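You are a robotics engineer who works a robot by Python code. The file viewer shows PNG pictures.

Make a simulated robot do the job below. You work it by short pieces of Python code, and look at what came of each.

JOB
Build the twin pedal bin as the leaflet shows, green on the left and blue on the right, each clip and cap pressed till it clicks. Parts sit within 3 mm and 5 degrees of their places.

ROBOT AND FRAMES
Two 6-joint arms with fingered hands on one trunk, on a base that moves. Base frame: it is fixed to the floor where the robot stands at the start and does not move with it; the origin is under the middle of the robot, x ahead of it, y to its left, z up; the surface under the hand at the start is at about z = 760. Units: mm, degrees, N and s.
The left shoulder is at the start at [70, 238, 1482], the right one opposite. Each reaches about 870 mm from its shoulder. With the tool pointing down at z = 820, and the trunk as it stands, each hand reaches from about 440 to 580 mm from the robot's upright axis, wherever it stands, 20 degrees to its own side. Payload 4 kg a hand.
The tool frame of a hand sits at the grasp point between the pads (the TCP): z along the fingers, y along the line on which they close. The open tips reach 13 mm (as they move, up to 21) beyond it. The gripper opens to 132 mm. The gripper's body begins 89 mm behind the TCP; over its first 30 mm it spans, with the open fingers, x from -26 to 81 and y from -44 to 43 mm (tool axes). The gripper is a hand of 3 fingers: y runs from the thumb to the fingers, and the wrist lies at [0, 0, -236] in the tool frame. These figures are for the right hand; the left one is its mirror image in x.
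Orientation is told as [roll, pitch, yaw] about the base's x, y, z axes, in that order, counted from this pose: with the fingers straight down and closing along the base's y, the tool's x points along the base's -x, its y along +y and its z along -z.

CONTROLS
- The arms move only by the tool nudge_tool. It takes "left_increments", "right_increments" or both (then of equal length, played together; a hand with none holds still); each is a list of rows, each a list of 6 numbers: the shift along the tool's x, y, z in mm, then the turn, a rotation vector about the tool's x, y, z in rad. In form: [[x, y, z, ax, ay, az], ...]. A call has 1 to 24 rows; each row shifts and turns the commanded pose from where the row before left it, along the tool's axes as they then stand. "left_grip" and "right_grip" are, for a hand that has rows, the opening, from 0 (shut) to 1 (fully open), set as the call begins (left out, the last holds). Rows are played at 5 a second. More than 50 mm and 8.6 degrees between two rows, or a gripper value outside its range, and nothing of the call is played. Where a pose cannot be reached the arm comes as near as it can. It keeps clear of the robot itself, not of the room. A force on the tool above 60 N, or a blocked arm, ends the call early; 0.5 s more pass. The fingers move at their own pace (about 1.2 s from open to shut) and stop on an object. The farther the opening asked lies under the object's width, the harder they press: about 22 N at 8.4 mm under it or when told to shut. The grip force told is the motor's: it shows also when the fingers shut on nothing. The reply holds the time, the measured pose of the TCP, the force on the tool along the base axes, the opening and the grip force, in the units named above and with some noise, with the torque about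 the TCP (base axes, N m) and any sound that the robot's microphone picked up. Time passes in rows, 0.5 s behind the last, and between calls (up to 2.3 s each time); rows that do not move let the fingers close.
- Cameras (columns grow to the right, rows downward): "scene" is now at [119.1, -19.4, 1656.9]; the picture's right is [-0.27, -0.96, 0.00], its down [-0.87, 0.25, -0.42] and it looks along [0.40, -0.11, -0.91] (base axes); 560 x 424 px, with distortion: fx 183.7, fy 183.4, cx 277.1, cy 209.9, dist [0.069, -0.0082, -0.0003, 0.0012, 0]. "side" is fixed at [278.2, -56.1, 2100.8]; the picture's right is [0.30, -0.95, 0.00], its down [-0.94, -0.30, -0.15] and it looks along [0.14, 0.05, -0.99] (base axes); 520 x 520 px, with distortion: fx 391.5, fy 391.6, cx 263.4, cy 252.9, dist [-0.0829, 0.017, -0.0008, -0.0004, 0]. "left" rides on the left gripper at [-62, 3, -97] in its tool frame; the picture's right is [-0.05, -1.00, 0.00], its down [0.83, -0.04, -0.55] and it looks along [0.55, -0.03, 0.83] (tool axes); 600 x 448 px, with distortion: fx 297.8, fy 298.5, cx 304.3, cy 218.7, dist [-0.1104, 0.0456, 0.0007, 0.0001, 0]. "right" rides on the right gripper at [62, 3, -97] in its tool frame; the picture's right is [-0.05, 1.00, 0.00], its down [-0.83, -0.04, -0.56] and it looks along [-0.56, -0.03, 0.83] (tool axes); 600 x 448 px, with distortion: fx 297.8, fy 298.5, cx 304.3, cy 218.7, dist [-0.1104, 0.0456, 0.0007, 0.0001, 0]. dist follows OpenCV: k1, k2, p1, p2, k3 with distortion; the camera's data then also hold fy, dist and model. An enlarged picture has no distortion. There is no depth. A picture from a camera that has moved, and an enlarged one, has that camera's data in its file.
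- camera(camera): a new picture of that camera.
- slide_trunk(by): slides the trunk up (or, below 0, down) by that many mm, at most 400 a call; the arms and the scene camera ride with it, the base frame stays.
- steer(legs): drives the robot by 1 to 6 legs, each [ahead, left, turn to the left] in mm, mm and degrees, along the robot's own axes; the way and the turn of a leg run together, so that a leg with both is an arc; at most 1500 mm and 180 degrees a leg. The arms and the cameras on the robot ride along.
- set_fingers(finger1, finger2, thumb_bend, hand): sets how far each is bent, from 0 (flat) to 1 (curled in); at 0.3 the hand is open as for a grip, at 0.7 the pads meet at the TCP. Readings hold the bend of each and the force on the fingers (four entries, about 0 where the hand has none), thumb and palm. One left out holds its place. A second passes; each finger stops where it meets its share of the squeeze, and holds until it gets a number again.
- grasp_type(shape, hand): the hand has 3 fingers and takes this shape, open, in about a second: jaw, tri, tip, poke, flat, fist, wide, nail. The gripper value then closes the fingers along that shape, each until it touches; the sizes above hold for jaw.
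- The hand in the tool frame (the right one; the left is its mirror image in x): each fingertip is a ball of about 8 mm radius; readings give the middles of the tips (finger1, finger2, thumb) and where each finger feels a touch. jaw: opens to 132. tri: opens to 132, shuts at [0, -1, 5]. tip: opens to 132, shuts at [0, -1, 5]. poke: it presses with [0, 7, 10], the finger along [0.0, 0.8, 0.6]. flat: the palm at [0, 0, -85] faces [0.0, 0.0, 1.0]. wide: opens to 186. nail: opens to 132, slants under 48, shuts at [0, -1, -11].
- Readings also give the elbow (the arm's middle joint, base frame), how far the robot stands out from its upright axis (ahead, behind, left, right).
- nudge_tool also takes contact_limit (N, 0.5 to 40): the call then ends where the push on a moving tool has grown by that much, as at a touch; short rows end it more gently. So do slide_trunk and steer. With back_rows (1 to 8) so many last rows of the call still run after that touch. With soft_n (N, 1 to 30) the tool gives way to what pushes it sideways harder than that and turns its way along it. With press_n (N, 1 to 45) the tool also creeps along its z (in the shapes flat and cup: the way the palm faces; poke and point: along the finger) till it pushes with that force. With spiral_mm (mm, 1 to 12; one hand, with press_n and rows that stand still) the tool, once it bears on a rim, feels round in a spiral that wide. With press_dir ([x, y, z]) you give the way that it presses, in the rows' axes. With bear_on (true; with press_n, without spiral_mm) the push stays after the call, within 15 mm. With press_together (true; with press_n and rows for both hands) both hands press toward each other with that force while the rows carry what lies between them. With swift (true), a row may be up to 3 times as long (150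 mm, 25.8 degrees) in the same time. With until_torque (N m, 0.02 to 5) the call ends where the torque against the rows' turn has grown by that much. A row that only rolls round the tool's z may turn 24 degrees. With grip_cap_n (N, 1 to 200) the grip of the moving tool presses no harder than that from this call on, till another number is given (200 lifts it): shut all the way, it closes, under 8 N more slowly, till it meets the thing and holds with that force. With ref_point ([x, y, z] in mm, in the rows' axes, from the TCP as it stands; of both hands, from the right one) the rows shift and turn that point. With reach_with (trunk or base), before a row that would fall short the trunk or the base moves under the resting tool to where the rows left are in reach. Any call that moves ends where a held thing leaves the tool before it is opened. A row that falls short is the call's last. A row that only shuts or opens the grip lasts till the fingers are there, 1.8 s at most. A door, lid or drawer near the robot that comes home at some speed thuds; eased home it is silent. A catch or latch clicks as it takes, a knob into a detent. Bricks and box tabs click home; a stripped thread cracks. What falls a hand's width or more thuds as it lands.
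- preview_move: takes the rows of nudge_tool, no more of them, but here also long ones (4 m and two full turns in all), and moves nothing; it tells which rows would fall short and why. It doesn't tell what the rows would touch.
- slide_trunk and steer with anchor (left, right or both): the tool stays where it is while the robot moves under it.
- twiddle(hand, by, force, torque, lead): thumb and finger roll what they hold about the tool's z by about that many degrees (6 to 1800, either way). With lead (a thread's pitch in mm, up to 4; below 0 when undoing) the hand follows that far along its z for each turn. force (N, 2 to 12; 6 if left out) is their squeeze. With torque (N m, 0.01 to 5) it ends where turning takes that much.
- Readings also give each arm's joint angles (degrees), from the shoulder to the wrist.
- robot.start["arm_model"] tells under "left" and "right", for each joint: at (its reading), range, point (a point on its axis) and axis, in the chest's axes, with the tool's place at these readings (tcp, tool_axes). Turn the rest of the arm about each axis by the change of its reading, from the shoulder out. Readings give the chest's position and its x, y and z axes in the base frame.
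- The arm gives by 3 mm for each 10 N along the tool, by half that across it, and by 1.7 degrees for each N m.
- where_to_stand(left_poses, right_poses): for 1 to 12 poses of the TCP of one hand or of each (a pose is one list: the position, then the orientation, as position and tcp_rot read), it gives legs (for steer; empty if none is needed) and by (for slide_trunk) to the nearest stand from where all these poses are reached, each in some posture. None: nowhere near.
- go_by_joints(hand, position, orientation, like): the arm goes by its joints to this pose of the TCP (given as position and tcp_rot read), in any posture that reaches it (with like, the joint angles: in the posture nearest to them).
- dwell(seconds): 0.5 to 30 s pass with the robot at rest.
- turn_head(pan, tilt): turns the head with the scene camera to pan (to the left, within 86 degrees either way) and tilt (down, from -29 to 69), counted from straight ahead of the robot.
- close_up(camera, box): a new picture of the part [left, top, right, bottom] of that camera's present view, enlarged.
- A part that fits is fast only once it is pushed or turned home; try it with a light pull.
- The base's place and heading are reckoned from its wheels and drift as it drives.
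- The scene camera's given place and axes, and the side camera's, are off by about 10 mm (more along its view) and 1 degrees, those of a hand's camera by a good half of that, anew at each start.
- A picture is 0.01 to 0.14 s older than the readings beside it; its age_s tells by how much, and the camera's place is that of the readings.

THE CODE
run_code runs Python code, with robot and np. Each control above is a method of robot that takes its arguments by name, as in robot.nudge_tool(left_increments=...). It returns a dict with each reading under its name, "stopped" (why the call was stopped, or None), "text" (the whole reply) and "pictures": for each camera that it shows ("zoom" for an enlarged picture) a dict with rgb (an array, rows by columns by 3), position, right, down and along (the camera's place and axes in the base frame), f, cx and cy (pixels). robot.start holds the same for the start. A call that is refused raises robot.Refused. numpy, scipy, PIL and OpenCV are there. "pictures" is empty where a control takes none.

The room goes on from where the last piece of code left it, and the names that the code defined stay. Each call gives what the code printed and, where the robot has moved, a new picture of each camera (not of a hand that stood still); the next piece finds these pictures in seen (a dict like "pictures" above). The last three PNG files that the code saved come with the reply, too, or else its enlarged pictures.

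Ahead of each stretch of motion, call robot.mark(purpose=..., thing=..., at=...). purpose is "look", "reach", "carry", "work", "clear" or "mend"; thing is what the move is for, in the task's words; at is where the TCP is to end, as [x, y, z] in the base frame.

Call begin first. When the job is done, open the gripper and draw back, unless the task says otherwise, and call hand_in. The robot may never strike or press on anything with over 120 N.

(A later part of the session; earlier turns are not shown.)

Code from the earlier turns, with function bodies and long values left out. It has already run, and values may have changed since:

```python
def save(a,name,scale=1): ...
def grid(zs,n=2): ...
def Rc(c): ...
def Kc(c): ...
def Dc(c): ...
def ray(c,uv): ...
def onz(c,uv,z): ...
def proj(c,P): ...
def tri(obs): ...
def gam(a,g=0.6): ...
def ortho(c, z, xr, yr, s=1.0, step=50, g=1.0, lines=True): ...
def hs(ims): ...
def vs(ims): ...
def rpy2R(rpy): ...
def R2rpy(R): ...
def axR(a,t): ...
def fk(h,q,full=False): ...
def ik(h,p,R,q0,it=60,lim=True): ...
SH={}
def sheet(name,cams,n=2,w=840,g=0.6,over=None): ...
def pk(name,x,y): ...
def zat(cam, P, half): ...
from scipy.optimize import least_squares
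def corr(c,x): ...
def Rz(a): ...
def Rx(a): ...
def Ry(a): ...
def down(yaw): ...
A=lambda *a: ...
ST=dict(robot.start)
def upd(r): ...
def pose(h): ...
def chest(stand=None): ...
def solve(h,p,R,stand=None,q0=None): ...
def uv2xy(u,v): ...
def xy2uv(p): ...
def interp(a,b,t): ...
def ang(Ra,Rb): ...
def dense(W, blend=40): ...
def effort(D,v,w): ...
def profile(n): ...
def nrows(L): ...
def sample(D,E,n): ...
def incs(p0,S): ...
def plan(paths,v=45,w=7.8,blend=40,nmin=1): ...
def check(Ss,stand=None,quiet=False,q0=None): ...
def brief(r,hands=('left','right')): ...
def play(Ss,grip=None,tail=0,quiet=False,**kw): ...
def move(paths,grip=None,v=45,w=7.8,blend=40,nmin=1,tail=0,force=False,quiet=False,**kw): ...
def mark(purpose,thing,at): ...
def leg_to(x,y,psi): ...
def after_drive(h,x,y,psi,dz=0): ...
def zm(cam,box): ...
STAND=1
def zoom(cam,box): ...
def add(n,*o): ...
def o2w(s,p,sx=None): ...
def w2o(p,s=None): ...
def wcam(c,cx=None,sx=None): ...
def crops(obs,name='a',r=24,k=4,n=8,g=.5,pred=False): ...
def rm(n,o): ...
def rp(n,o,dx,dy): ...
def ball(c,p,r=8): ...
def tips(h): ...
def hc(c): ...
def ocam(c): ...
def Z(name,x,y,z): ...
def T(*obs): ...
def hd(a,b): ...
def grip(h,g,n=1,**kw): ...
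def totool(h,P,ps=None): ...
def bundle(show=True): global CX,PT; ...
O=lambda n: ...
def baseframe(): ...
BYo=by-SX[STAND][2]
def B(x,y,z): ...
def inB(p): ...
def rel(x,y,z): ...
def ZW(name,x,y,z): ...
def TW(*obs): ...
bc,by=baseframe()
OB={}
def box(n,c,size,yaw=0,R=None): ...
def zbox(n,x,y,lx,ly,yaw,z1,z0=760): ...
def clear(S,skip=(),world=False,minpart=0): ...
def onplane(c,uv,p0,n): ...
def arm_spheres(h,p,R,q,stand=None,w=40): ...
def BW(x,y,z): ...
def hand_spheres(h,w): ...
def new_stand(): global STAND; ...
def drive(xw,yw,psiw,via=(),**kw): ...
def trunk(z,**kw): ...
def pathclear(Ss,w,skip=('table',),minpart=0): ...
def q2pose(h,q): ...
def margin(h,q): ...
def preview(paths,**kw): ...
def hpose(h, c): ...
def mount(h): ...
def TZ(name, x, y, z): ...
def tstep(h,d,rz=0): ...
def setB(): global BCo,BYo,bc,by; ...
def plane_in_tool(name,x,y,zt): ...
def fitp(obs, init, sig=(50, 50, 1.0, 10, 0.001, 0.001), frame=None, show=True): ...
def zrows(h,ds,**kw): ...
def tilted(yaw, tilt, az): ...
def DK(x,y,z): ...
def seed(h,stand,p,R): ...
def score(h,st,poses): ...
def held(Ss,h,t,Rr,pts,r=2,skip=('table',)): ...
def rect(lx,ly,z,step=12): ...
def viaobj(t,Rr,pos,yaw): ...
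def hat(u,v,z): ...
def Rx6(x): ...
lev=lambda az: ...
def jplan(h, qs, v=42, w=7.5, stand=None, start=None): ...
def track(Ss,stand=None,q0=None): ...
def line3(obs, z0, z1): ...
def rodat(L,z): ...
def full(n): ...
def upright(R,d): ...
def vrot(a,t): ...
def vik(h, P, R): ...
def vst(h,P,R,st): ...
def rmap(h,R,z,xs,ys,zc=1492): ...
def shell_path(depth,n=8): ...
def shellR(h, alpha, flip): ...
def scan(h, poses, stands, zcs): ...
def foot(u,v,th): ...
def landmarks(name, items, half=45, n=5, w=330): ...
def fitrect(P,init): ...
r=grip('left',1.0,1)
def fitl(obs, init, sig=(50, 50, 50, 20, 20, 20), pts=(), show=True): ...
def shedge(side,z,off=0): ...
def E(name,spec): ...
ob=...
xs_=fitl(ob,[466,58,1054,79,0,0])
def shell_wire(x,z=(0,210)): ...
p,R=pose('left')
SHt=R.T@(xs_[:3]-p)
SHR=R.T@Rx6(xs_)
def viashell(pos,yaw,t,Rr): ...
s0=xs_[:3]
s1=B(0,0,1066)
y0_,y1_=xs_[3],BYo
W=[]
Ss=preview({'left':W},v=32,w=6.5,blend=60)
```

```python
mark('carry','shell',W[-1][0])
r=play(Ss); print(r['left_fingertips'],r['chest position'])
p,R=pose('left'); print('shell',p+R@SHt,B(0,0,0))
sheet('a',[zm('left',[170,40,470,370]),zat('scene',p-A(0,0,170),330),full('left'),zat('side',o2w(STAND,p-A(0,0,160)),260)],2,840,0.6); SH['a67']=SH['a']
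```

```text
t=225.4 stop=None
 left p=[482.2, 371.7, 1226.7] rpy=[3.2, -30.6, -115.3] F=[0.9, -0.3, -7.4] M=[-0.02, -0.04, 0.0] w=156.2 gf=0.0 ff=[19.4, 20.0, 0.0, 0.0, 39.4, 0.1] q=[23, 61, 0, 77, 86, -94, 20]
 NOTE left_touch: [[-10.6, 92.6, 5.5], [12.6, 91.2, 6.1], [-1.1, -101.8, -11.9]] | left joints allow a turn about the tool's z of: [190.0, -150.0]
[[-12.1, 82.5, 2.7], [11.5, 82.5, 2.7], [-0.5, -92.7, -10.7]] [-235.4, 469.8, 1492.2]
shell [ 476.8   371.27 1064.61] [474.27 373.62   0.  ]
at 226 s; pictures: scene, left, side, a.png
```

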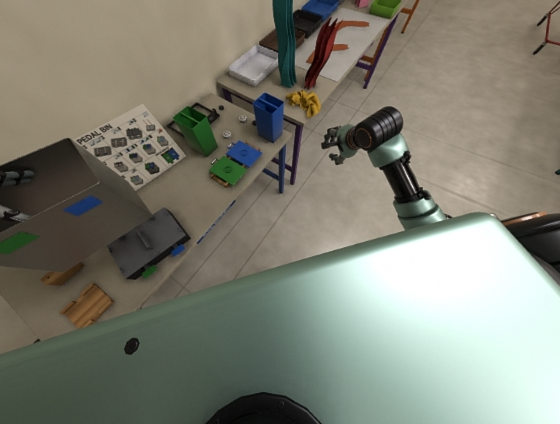

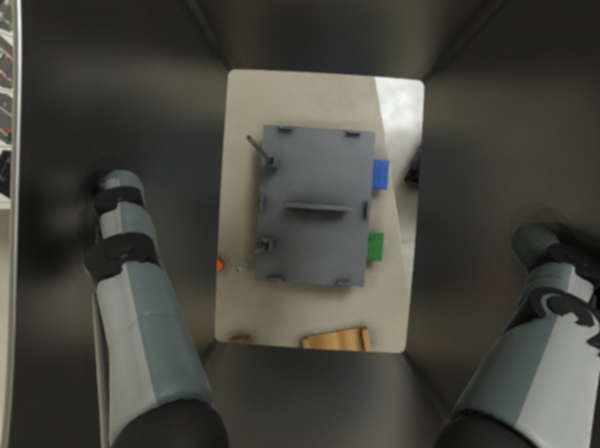

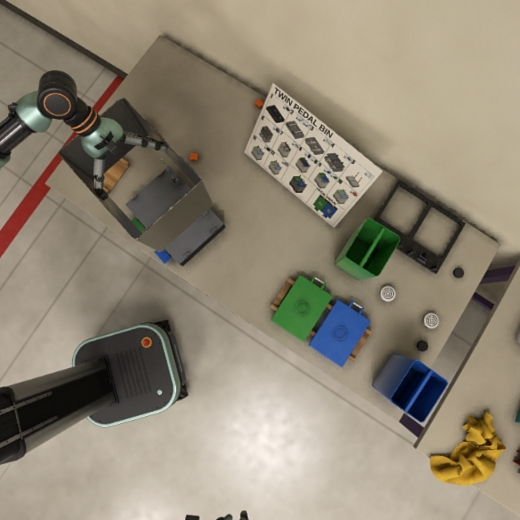

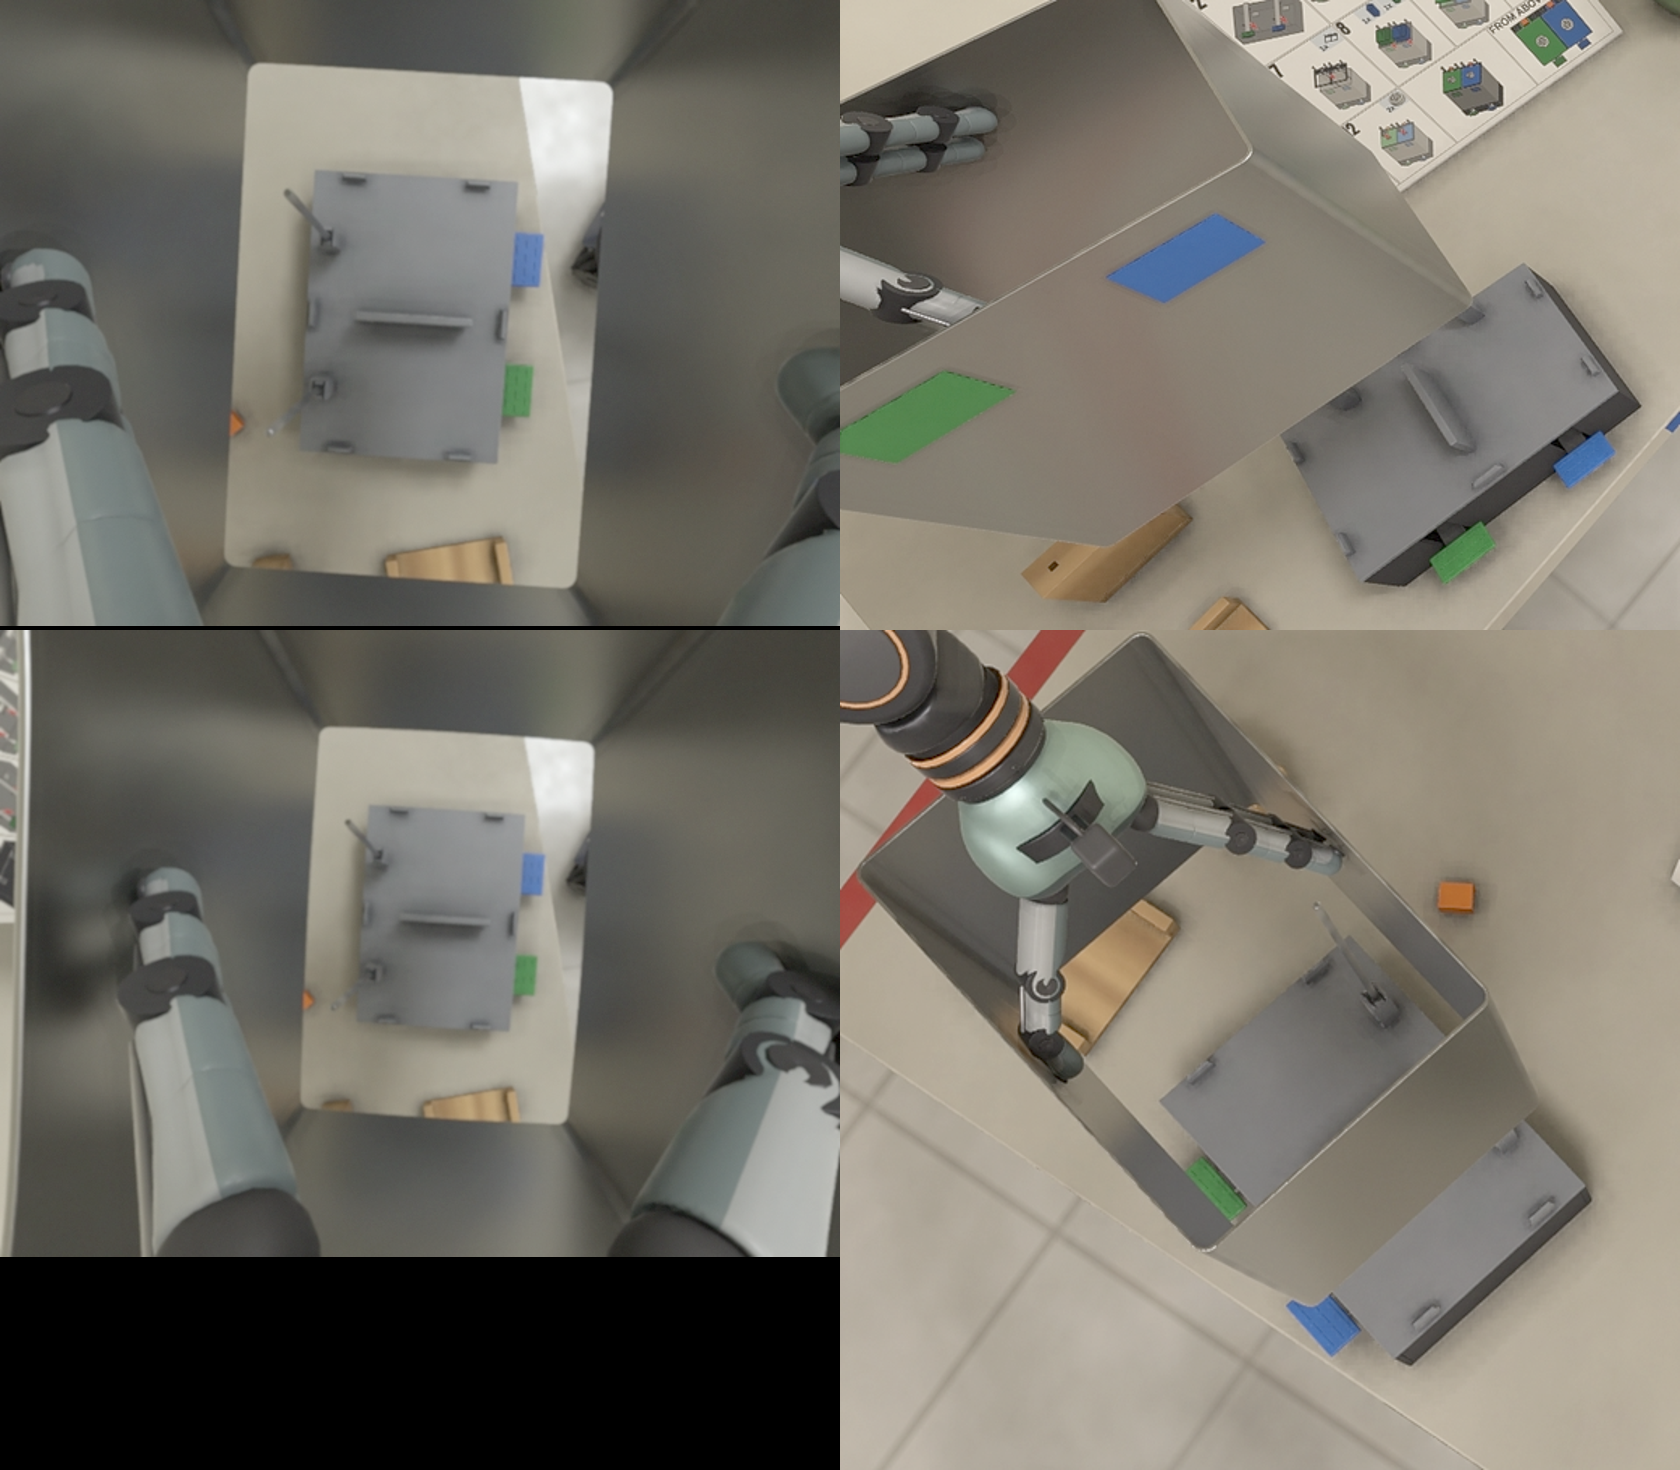

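```python
p,R=pose('left'); dz=845-(p+R@SHt)[2]
Ss={'left':[(p+A(0,0,dz-20),R)]}
A_=hand_spheres('left',160); A_[:,:3]=A_[:,:3]@R.T+p+A(0,0,dz-20); print(clear(A_,('shell','table')))
mark('carry','shell',p+A(0,0,dz))
r=trunk(ST['chest position'][2]+dz); brief(r,['left']); print(r['left_fingertips'])
p,R=pose('left'); print('shell',inB(p+R@SHt))
sheet('a',[zm('left',[190,50,450,245]),zm('left',[190,175,450,370]),zat('scene',B(0,0,900),300),zat('side',BW(0,0,920),230)],2,840,0.6); SH['a68']=SH['a']
```

```text
[('rodL', (9, 1)), ('rodR', (48, 0)), ('rib', (110, 0))]
chest [-234.5, 468.4, 1271.9] None
t=228.8 stop=None
 left p=[482.5, 373.2, 1008.5] rpy=[3.1, -30.6, -115.1] F=[0.1, 1.0, -7.8] M=[-0.02, -0.06, 0.02] w=156.2 gf=0.1 ff=[19.1, 20.2, 0.0, 0.0, 39.4, 0.1] q=[23, 61, 0, 77, 85, -94, 21]
 NOTE left_touch: [[-11.2, 92.2, 6.7], [12.9, 91.9, 6.0], [-0.1, -102.4, -12.3]]
[[-12.1, 82.5, 2.7], [11.5, 82.5, 2.7], [-0.5, -92.7, -10.7]]
shell [  2.69   0.4  846.42]
at 229 s; pictures: scene, right, left, side, a.png
```

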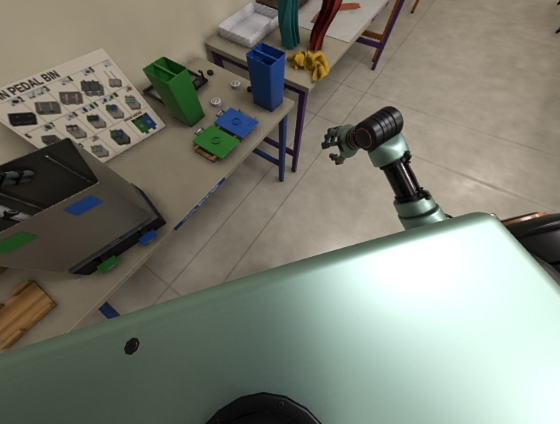

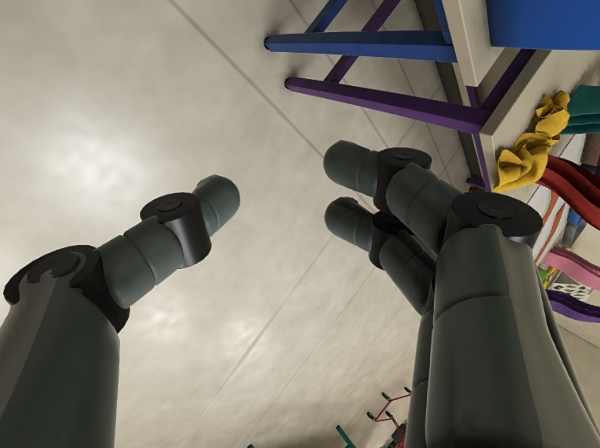

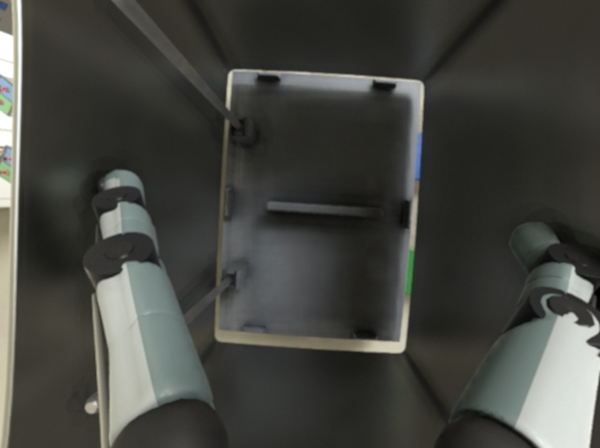

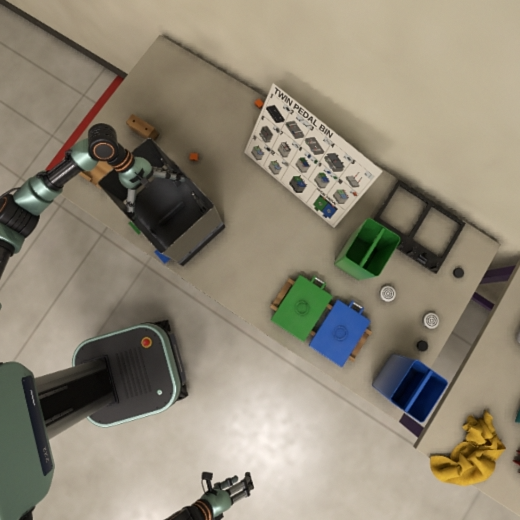

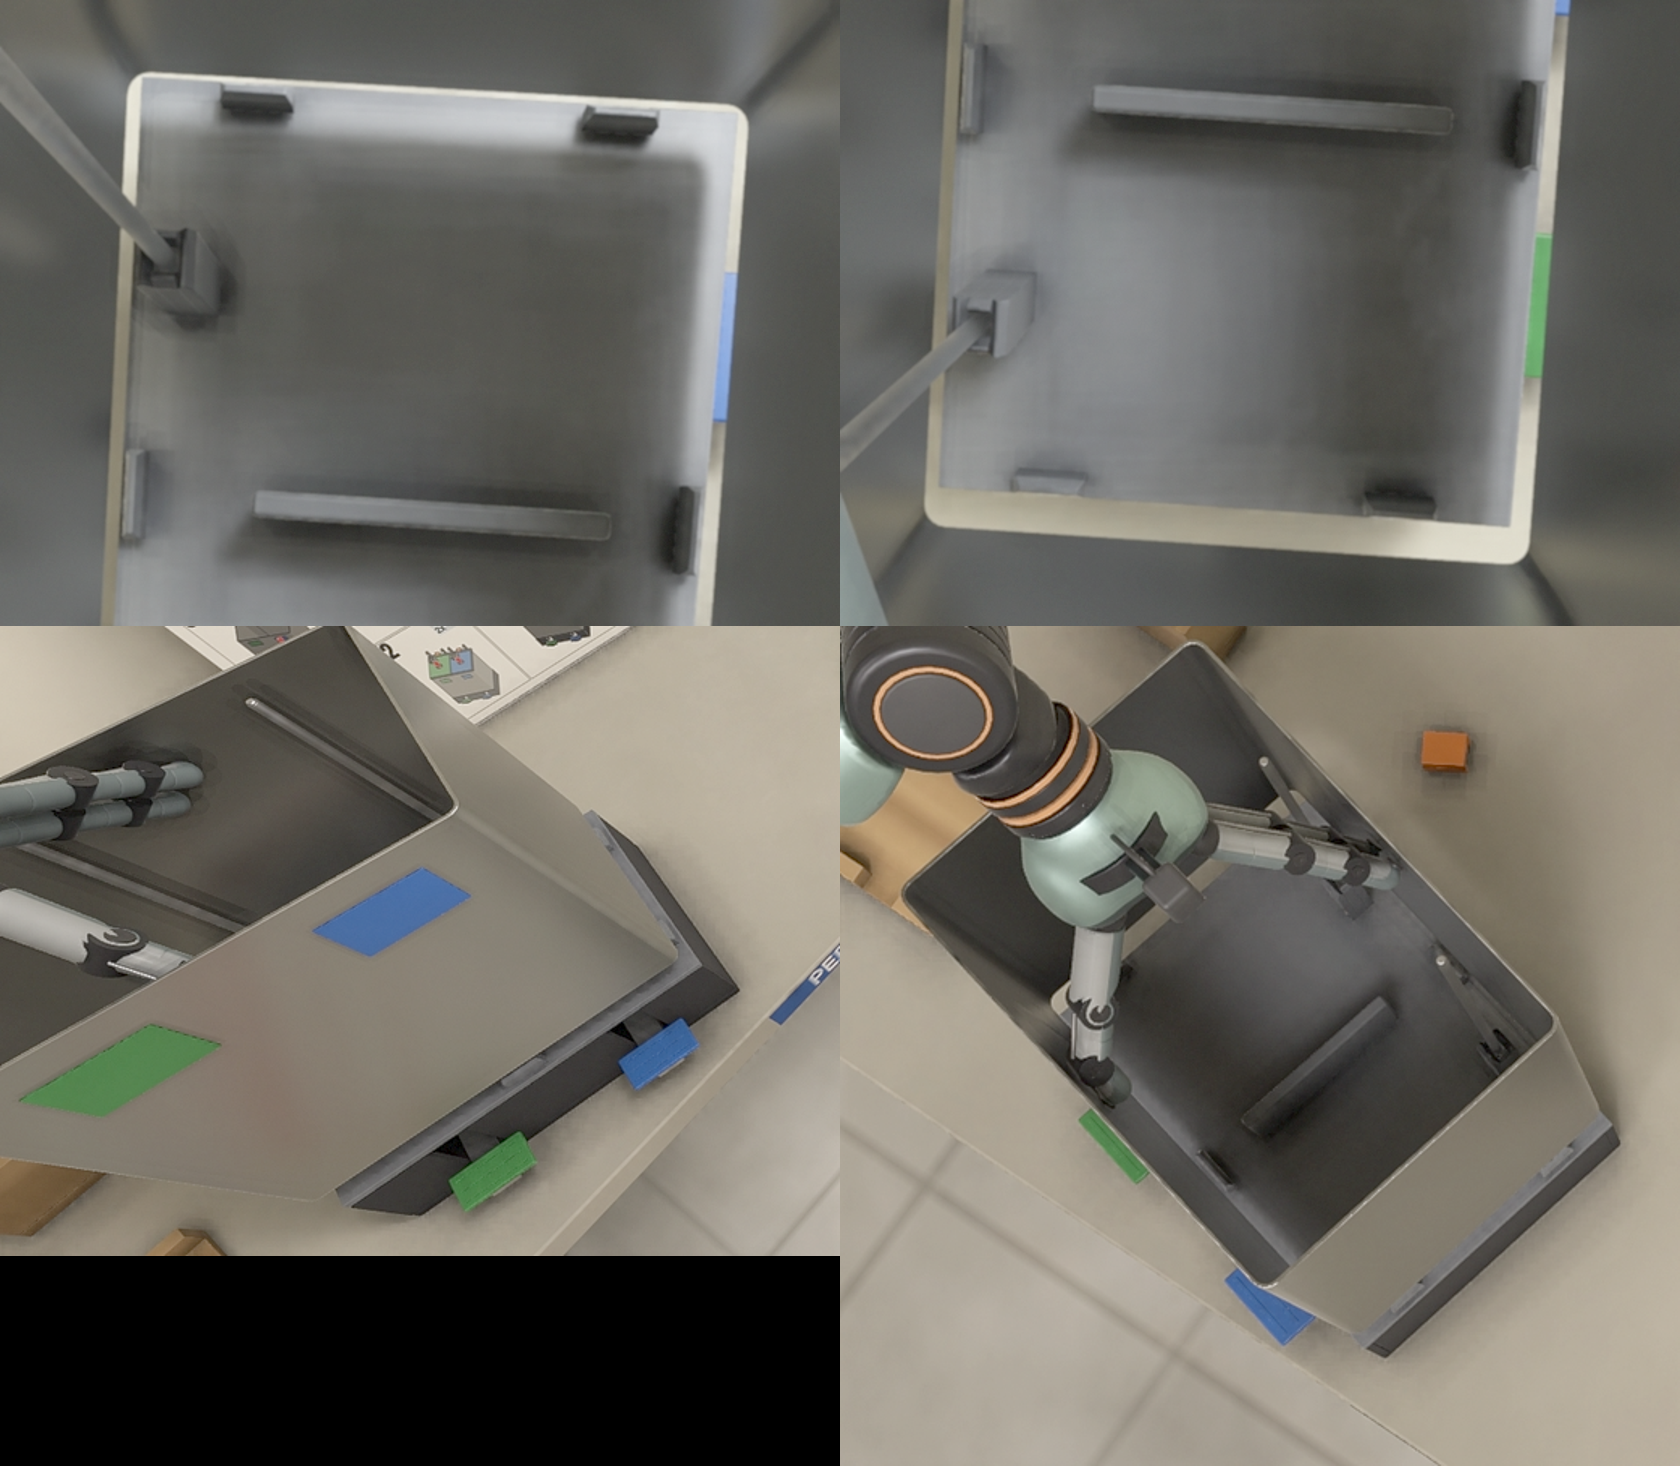

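```python
ob=E('a68',[(shedge('right',0),[(160,73),(720,104)]),(shedge('back',0),[(127,110),(103,600),(948,30),(925,490)]),(shedge('front',0),[(747,140),(714,600),(1568,30),(1531,530)]),(shedge('left',0),[(960,528),(1500,563)]),
 (shedge('back',210,1),[(1215,662),(1530,990),(300,645),(20,769)]),(shedge('right',210,1),[(1535,1048),(1290,1275),(355,645),(450,785)]),(shedge('front',210,1),[(1245,1268),(925,917),(430,822),(20,1054)]),(shedge('left',210,1),[(925,870),(1170,655)]),
 (shedge('right',0,2),[(1590,1128),(1380,1322)]),(shedge('front',0,2),[(650,980),(345,1185)])])
xs_=fitl(ob,[*B(2,0,846),BYo,0,0]); print(inB(xs_[:3]),xs_[3]-BYo)
dk=[Z('a68',x,y,825.5) for x,y in ((160,79),(720,110),(141,100),(118,600),(735,130),(697,600),(960,489),(1490,525),(960,30),(940,470),(1552,30),(1512,500))]
xd=fitrect(dk,[*B(0,0,0)[:2],BYo,197,278]); print(inB(A(*xd[:2],0)),xd[2]-BYo)
sb=[Z('a68',x,y,xs_[2]) for x,y in ((160,73),(720,104),(127,110),(103,600),(948,30),(925,490),(747,140),(714,600),(1568,30),(1531,530),(960,528),(1500,563))]
xb=fitrect(sb,[*B(0,0,0)[:2],BYo,194,274]); print(inB(A(*xb[:2],0)),xb[2]-BYo)
for o in ((256,92),(622,112),(127,495),(692,530),(1048,487),(1400,512)): print(inB(Z('a68',*o,832)))
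```

```text
fit [476.98 376.51 845.39 -24.7   -0.17   1.45] +- [0.23 0.25 0.36 0.09 0.09 0.09] 
 res [0.2, -0.2, 0.8, 0.8, 1.1, 1.3, -1.0, -0.5, -0.6, 0.3, -0.6, -1.2, -0.9, -0.0, -4.6, -0.7, -0.1, 1.3, -1.7, 0.5, 0.1, 1.8, 1.1, 0.1, -0.4, -1.1, 2.5, 3.0, -1.5, -2.7]
[  1.25   3.76 845.39] 0.22186760457544352
rect [475.91 373.71 -25.07 198.47 278.46] res [-0.3  0.3 -0.2 -0.7  0.   0.3  0.  -0.   0.7  0.2  0.  -0.3]
[1.45 0.77 0.  ] -0.1461860891055835
rect [478.23 378.27 -24.85 195.51 275.18] res [ 0.1 -0.1 -0.8 -0.1 -0.   0.9 -0.9  0.3 -0.2  0.8  0.  -0. ]
[1.64 5.88 0.  ] 0.07007094927254442
[  60.7  -133.19  832.  ]
[ -58.84 -133.32  832.  ]
[ 96.86   0.86 832.  ]
[-92.25   1.05 832.  ]
[ 62.28 134.09 832.  ]
[-57.48 134.72 832.  ]
at 229 s; pictures: none, as the robot has not moved
```

```python
p,R=pose('left'); SHt=R.T@(xs_[:3]-p); SHR=R.T@Rx6(xs_)
DC=A(475.6,373.6,0); DY=-24.95
tg,Rg=viashell(DC+A(0,0,839),DY,SHt,SHR); print(tg-p,ang(R,Rg))
mark('carry','shell',tg-A(0,0,13))
r=move({'left':[(tg,Rg)]},nmin=3); p,R=pose('left'); print('shell',p+R@SHt-DC)
sheet('a',[zm('left',[190,50,450,245]),zm('left',[190,175,450,370]),zat('scene',B(-60,0,830),200),zat('side',BW(0,-100,850),130)],2,840,0.6); SH['a69']=SH['a']
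```

```text
[ 0.77  0.61 -6.44] 1.4787201743735365
t=230.1 stop=None
 left p=[483.3, 373.0, 1001.8] rpy=[3.0, -31.8, -115.7] F=[0.2, 0.0, -7.4] M=[-0.03, -0.06, 0.02] w=156.2 gf=0.0 ff=[19.2, 20.3, 0.0, 0.0, 39.3, 0.0] q=[23, 61, 0, 76, 86, -93, 19]
 NOTE left_touch: [[-11.2, 91.9, 5.4], [13.7, 92.2, 6.0], [-1.2, -102.3, -12.1]] | left joints allow a turn about the tool's z of: [190.0, -150.0]
shell [  0.52  -0.2  838.72]
at 230 s; pictures: scene, left, side, a.png
```

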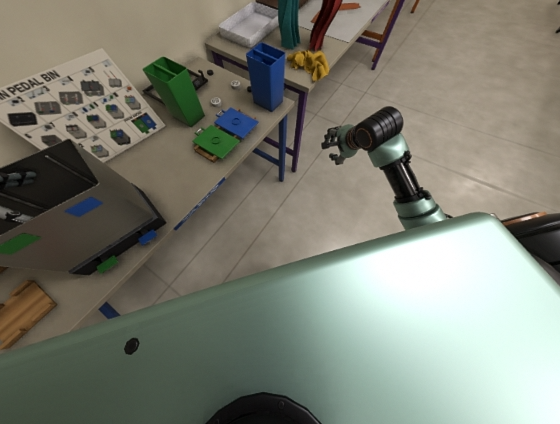

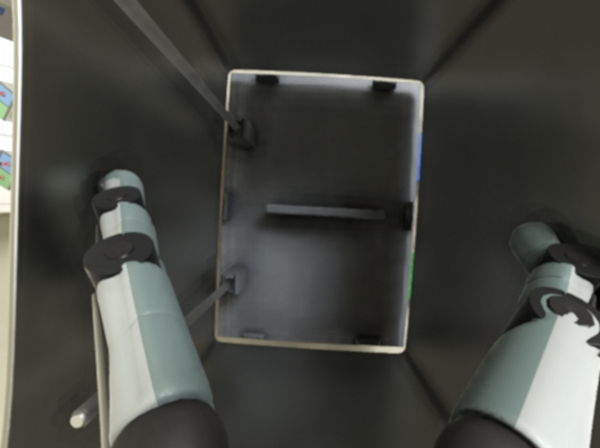

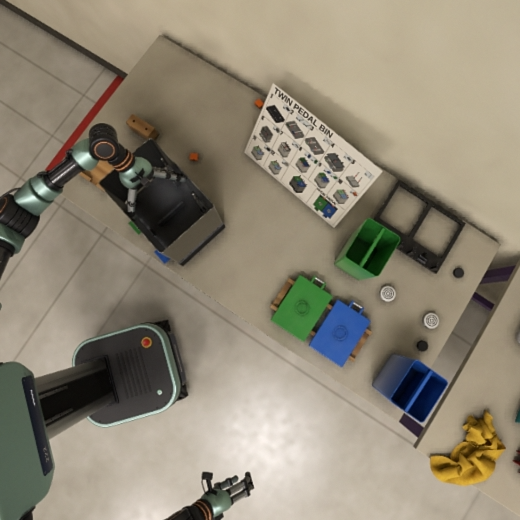

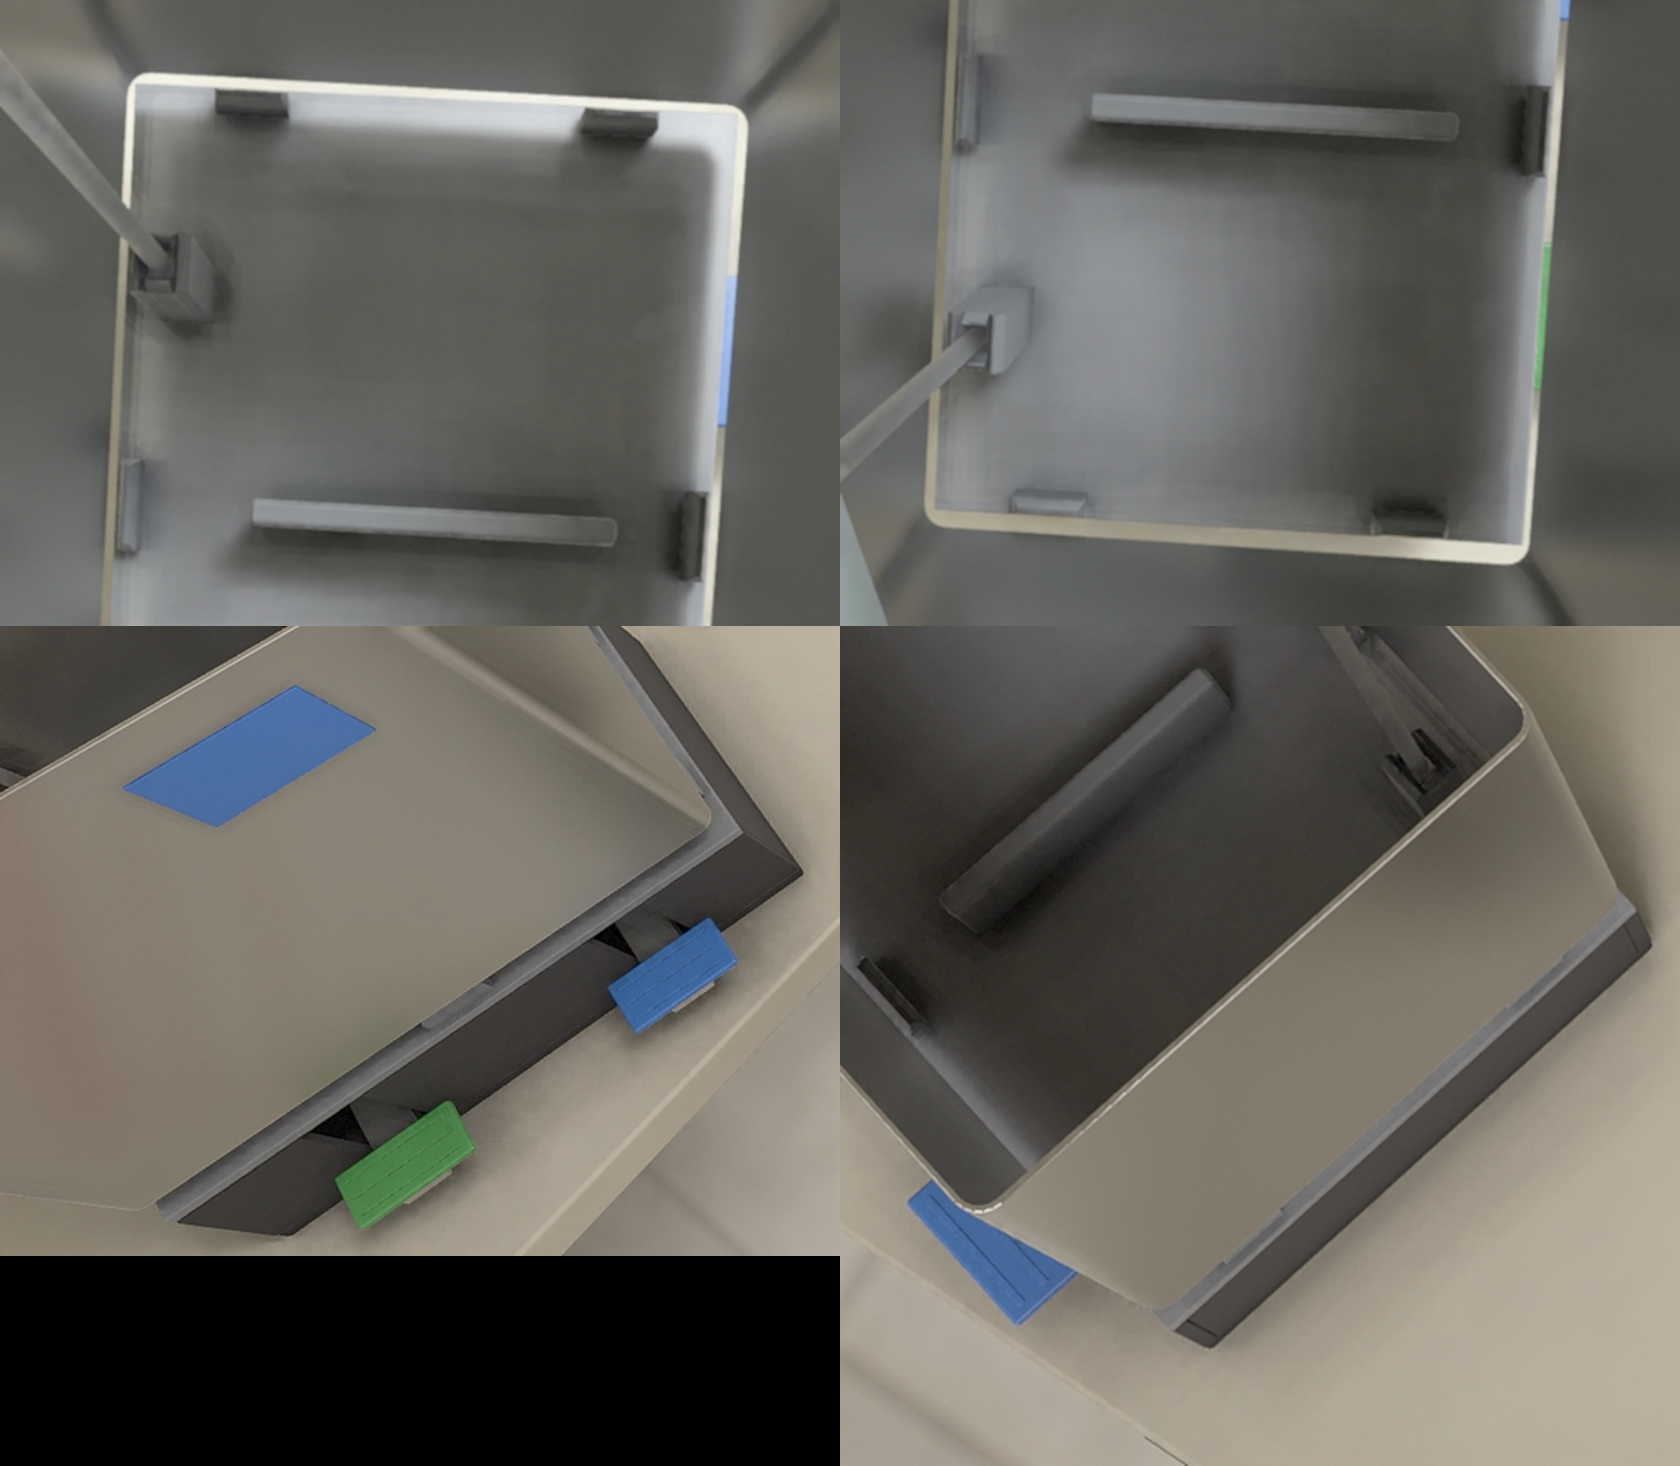

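```python
r=trunk(ST['chest position'][2]-19,contact_limit=9); brief(r,['left'])
p,R=pose('left'); print('shell',p+R@SHt-DC)
sheet('a',[zm('left',[190,50,450,245]),zm('left',[190,175,450,370]),zat('scene',B(-60,0,830),200),zat('side',BW(0,-100,850),130)],2,840,0.5); SH['a70']=SH['a']
```

```text
chest [-237.5, 467.9, 1253.9] None
t=234.2 stop=None
 left p=[480.9, 374.0, 988.7] rpy=[3.2, -31.7, -115.7] F=[-1.1, -2.4, 3.9] M=[0.02, -0.02, 0.01] w=156.2 gf=0.1 ff=[21.4, 21.6, 0.0, 0.1, 43.1, 0.0] q=[23, 61, 0, 76, 86, -93, 19]
 NOTE left_touch: [[-11.2, 92.6, 6.3], [13.3, 92.4, 5.8], [0.0, -102.8, -12.3]] | heard: snap
shell [ -1.32   0.83 825.6 ]
at 234 s; pictures: scene, right, left, side, a.png
```

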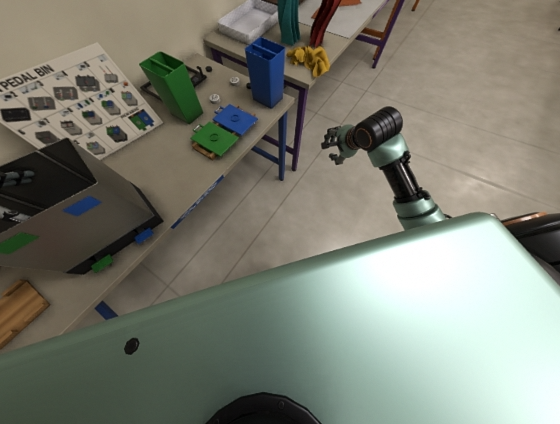

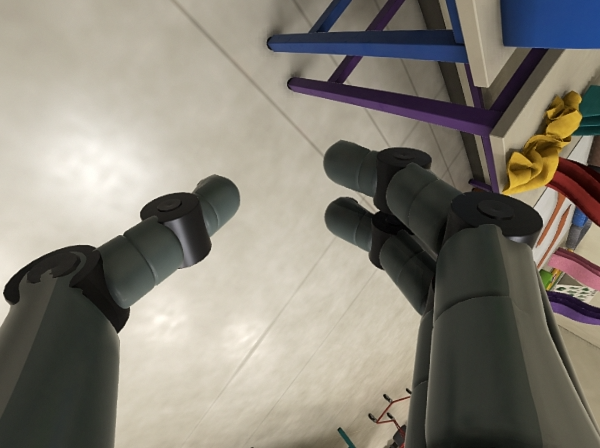

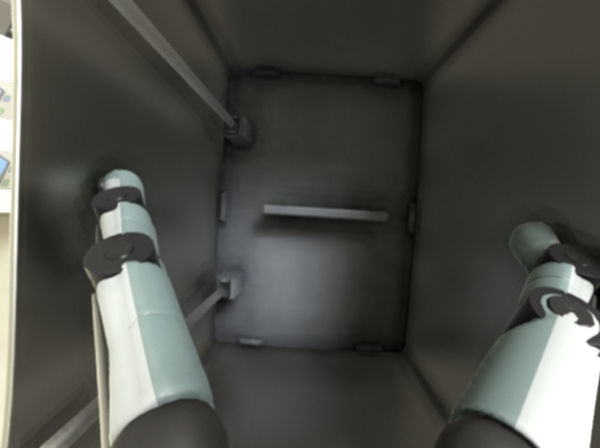

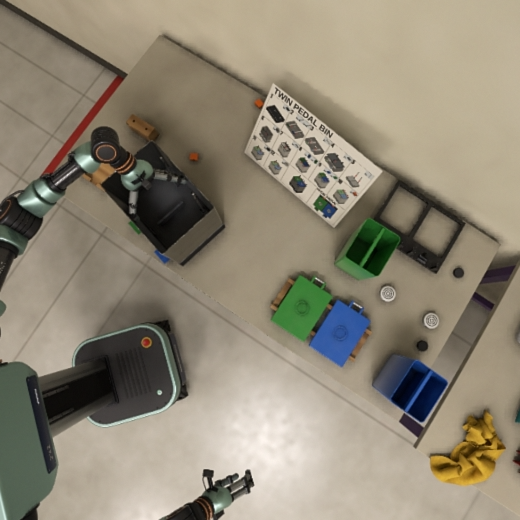

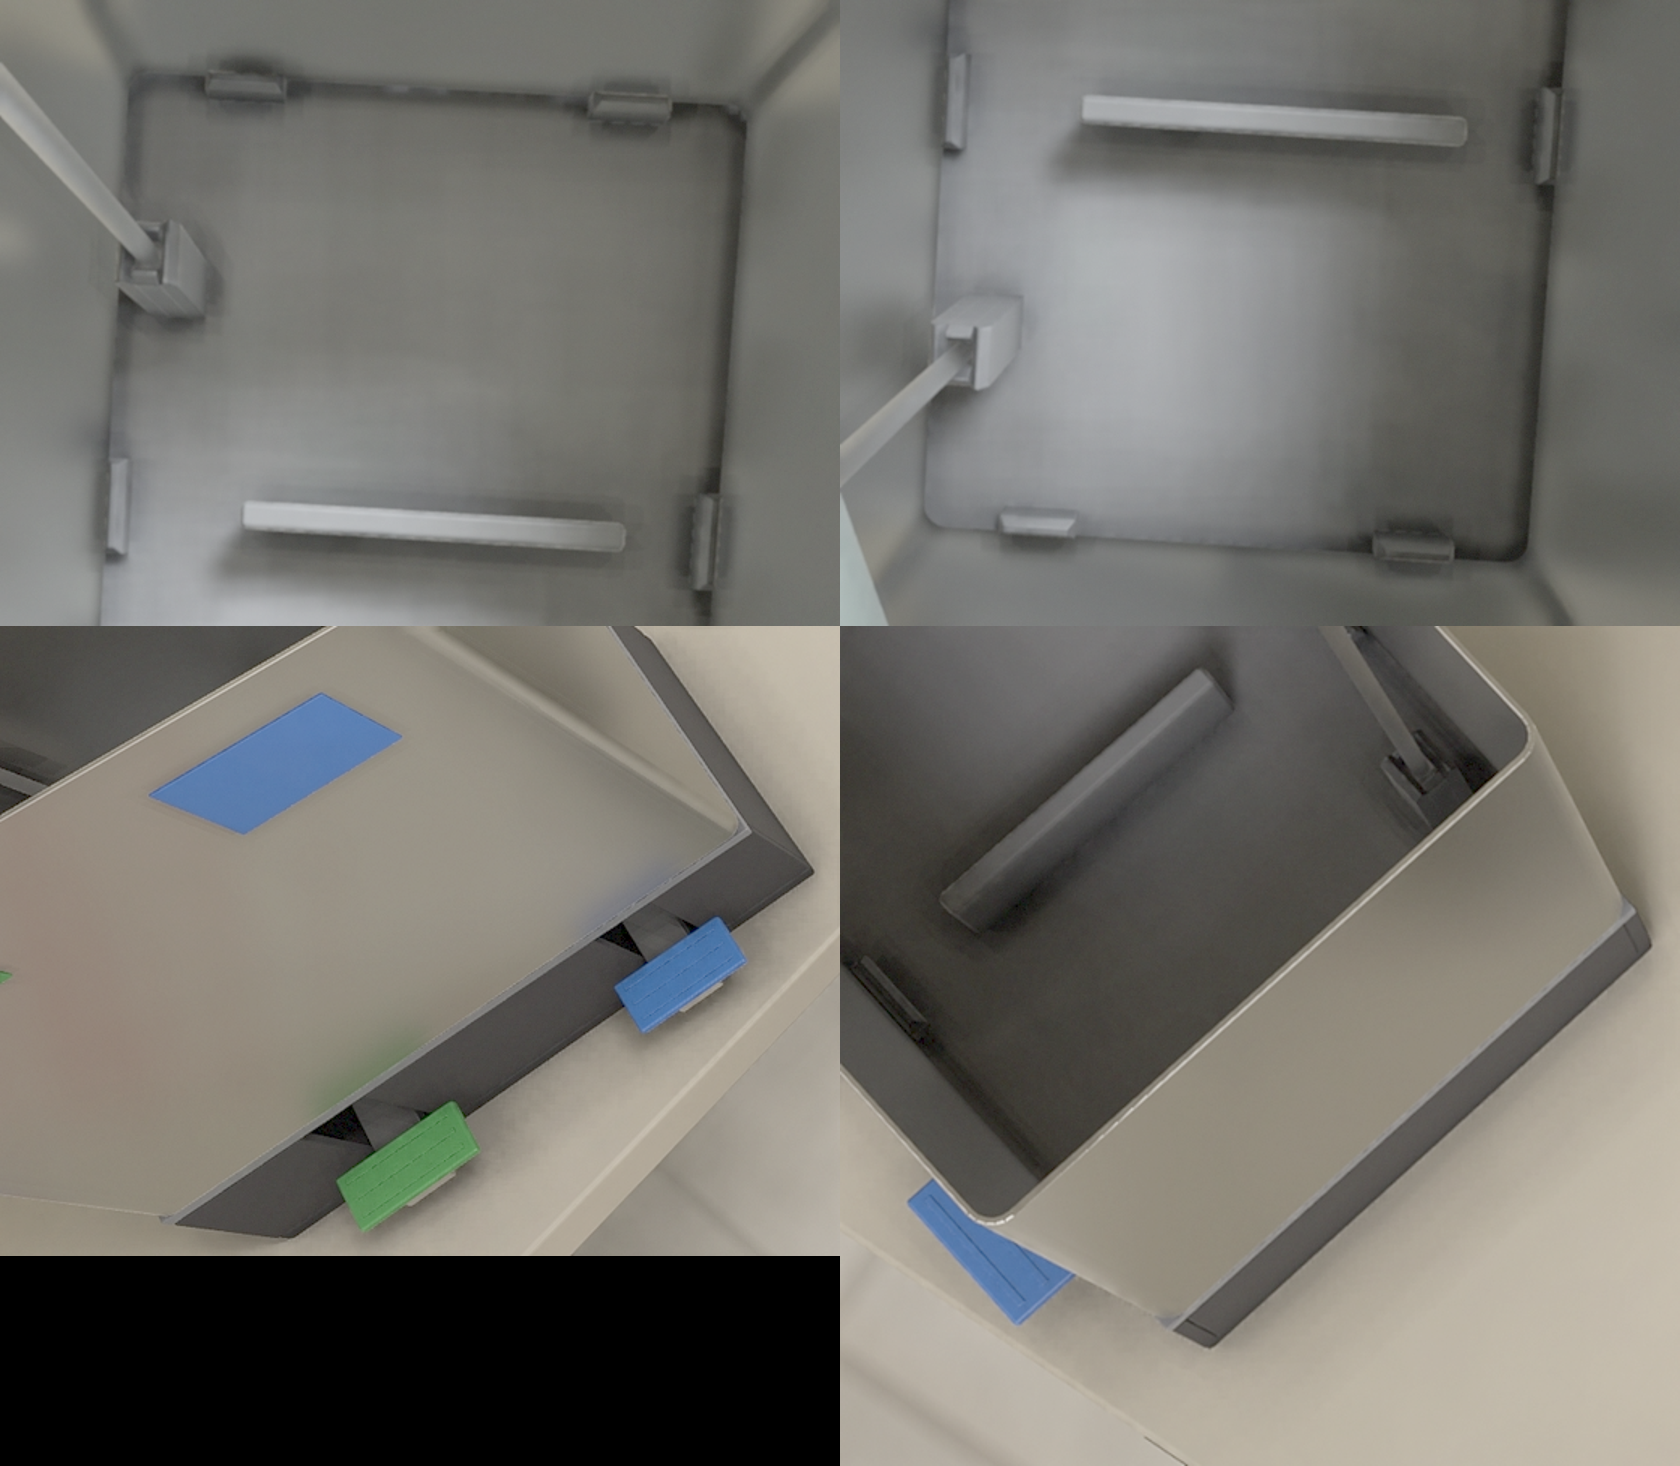

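```python
p,R=pose('left'); mark('clear','shell',p+A(0,0,170))
r=grip('left',0.55,1)
r=trunk(ST['chest position'][2]+170); brief(r,['left'])
OB.pop('shell'); OB.pop('rib'); OB.pop('gL'); OB.pop('gR'); zbox('bin',bc[0],bc[1],198,279,by,1036)
sheet('a',[full('left'),zm('left',[150,60,330,400]),zat('scene',B(40,0,1040),200),zat('side',BW(0,0,1040),190)],2,840,0.6); SH['a71']=SH['a']
```

```text
t=235.2 stop=None
 left p=[481.3, 374.0, 986.3] rpy=[3.0, -31.6, -115.7] F=[0.0, 0.1, 0.1] M=[0.04, -0.02, 0.02] w=117.8 gf=0.0 ff=[0.0, 0.0, 0.0, 0.0, 0.1, 0.0] q=[23, 61, 0, 76, 86, -93, 19]
 NOTE left_mean force: [0.19, -0.95, 1.57] | right_mean force: [0.21, -0.05, -0.01] | left joints allow a turn about the tool's z of: [190.0, -150.0]
  tips [[-11.5, 61.8, 5.1], [11.8, 59.4, 5.1], [0.1, -77.4, 2.7]] bend [0.38, 0.38, 0.29]
chest [-236.8, 468.6, 1423.4] None
t=237.8 stop=None
 left p=[482.7, 373.4, 1154.6] rpy=[3.0, -31.7, -115.7] F=[0.7, -0.3, 0.2] M=[0.01, 0.04, 0.01] w=102.1 gf=0.0 ff=[0.0, 0.0, 0.0, 0.0, 0.0, 0.1] q=[23, 61, 0, 75, 86, -93, 19]
at 238 s; pictures: scene, right, left, side, a.png
```

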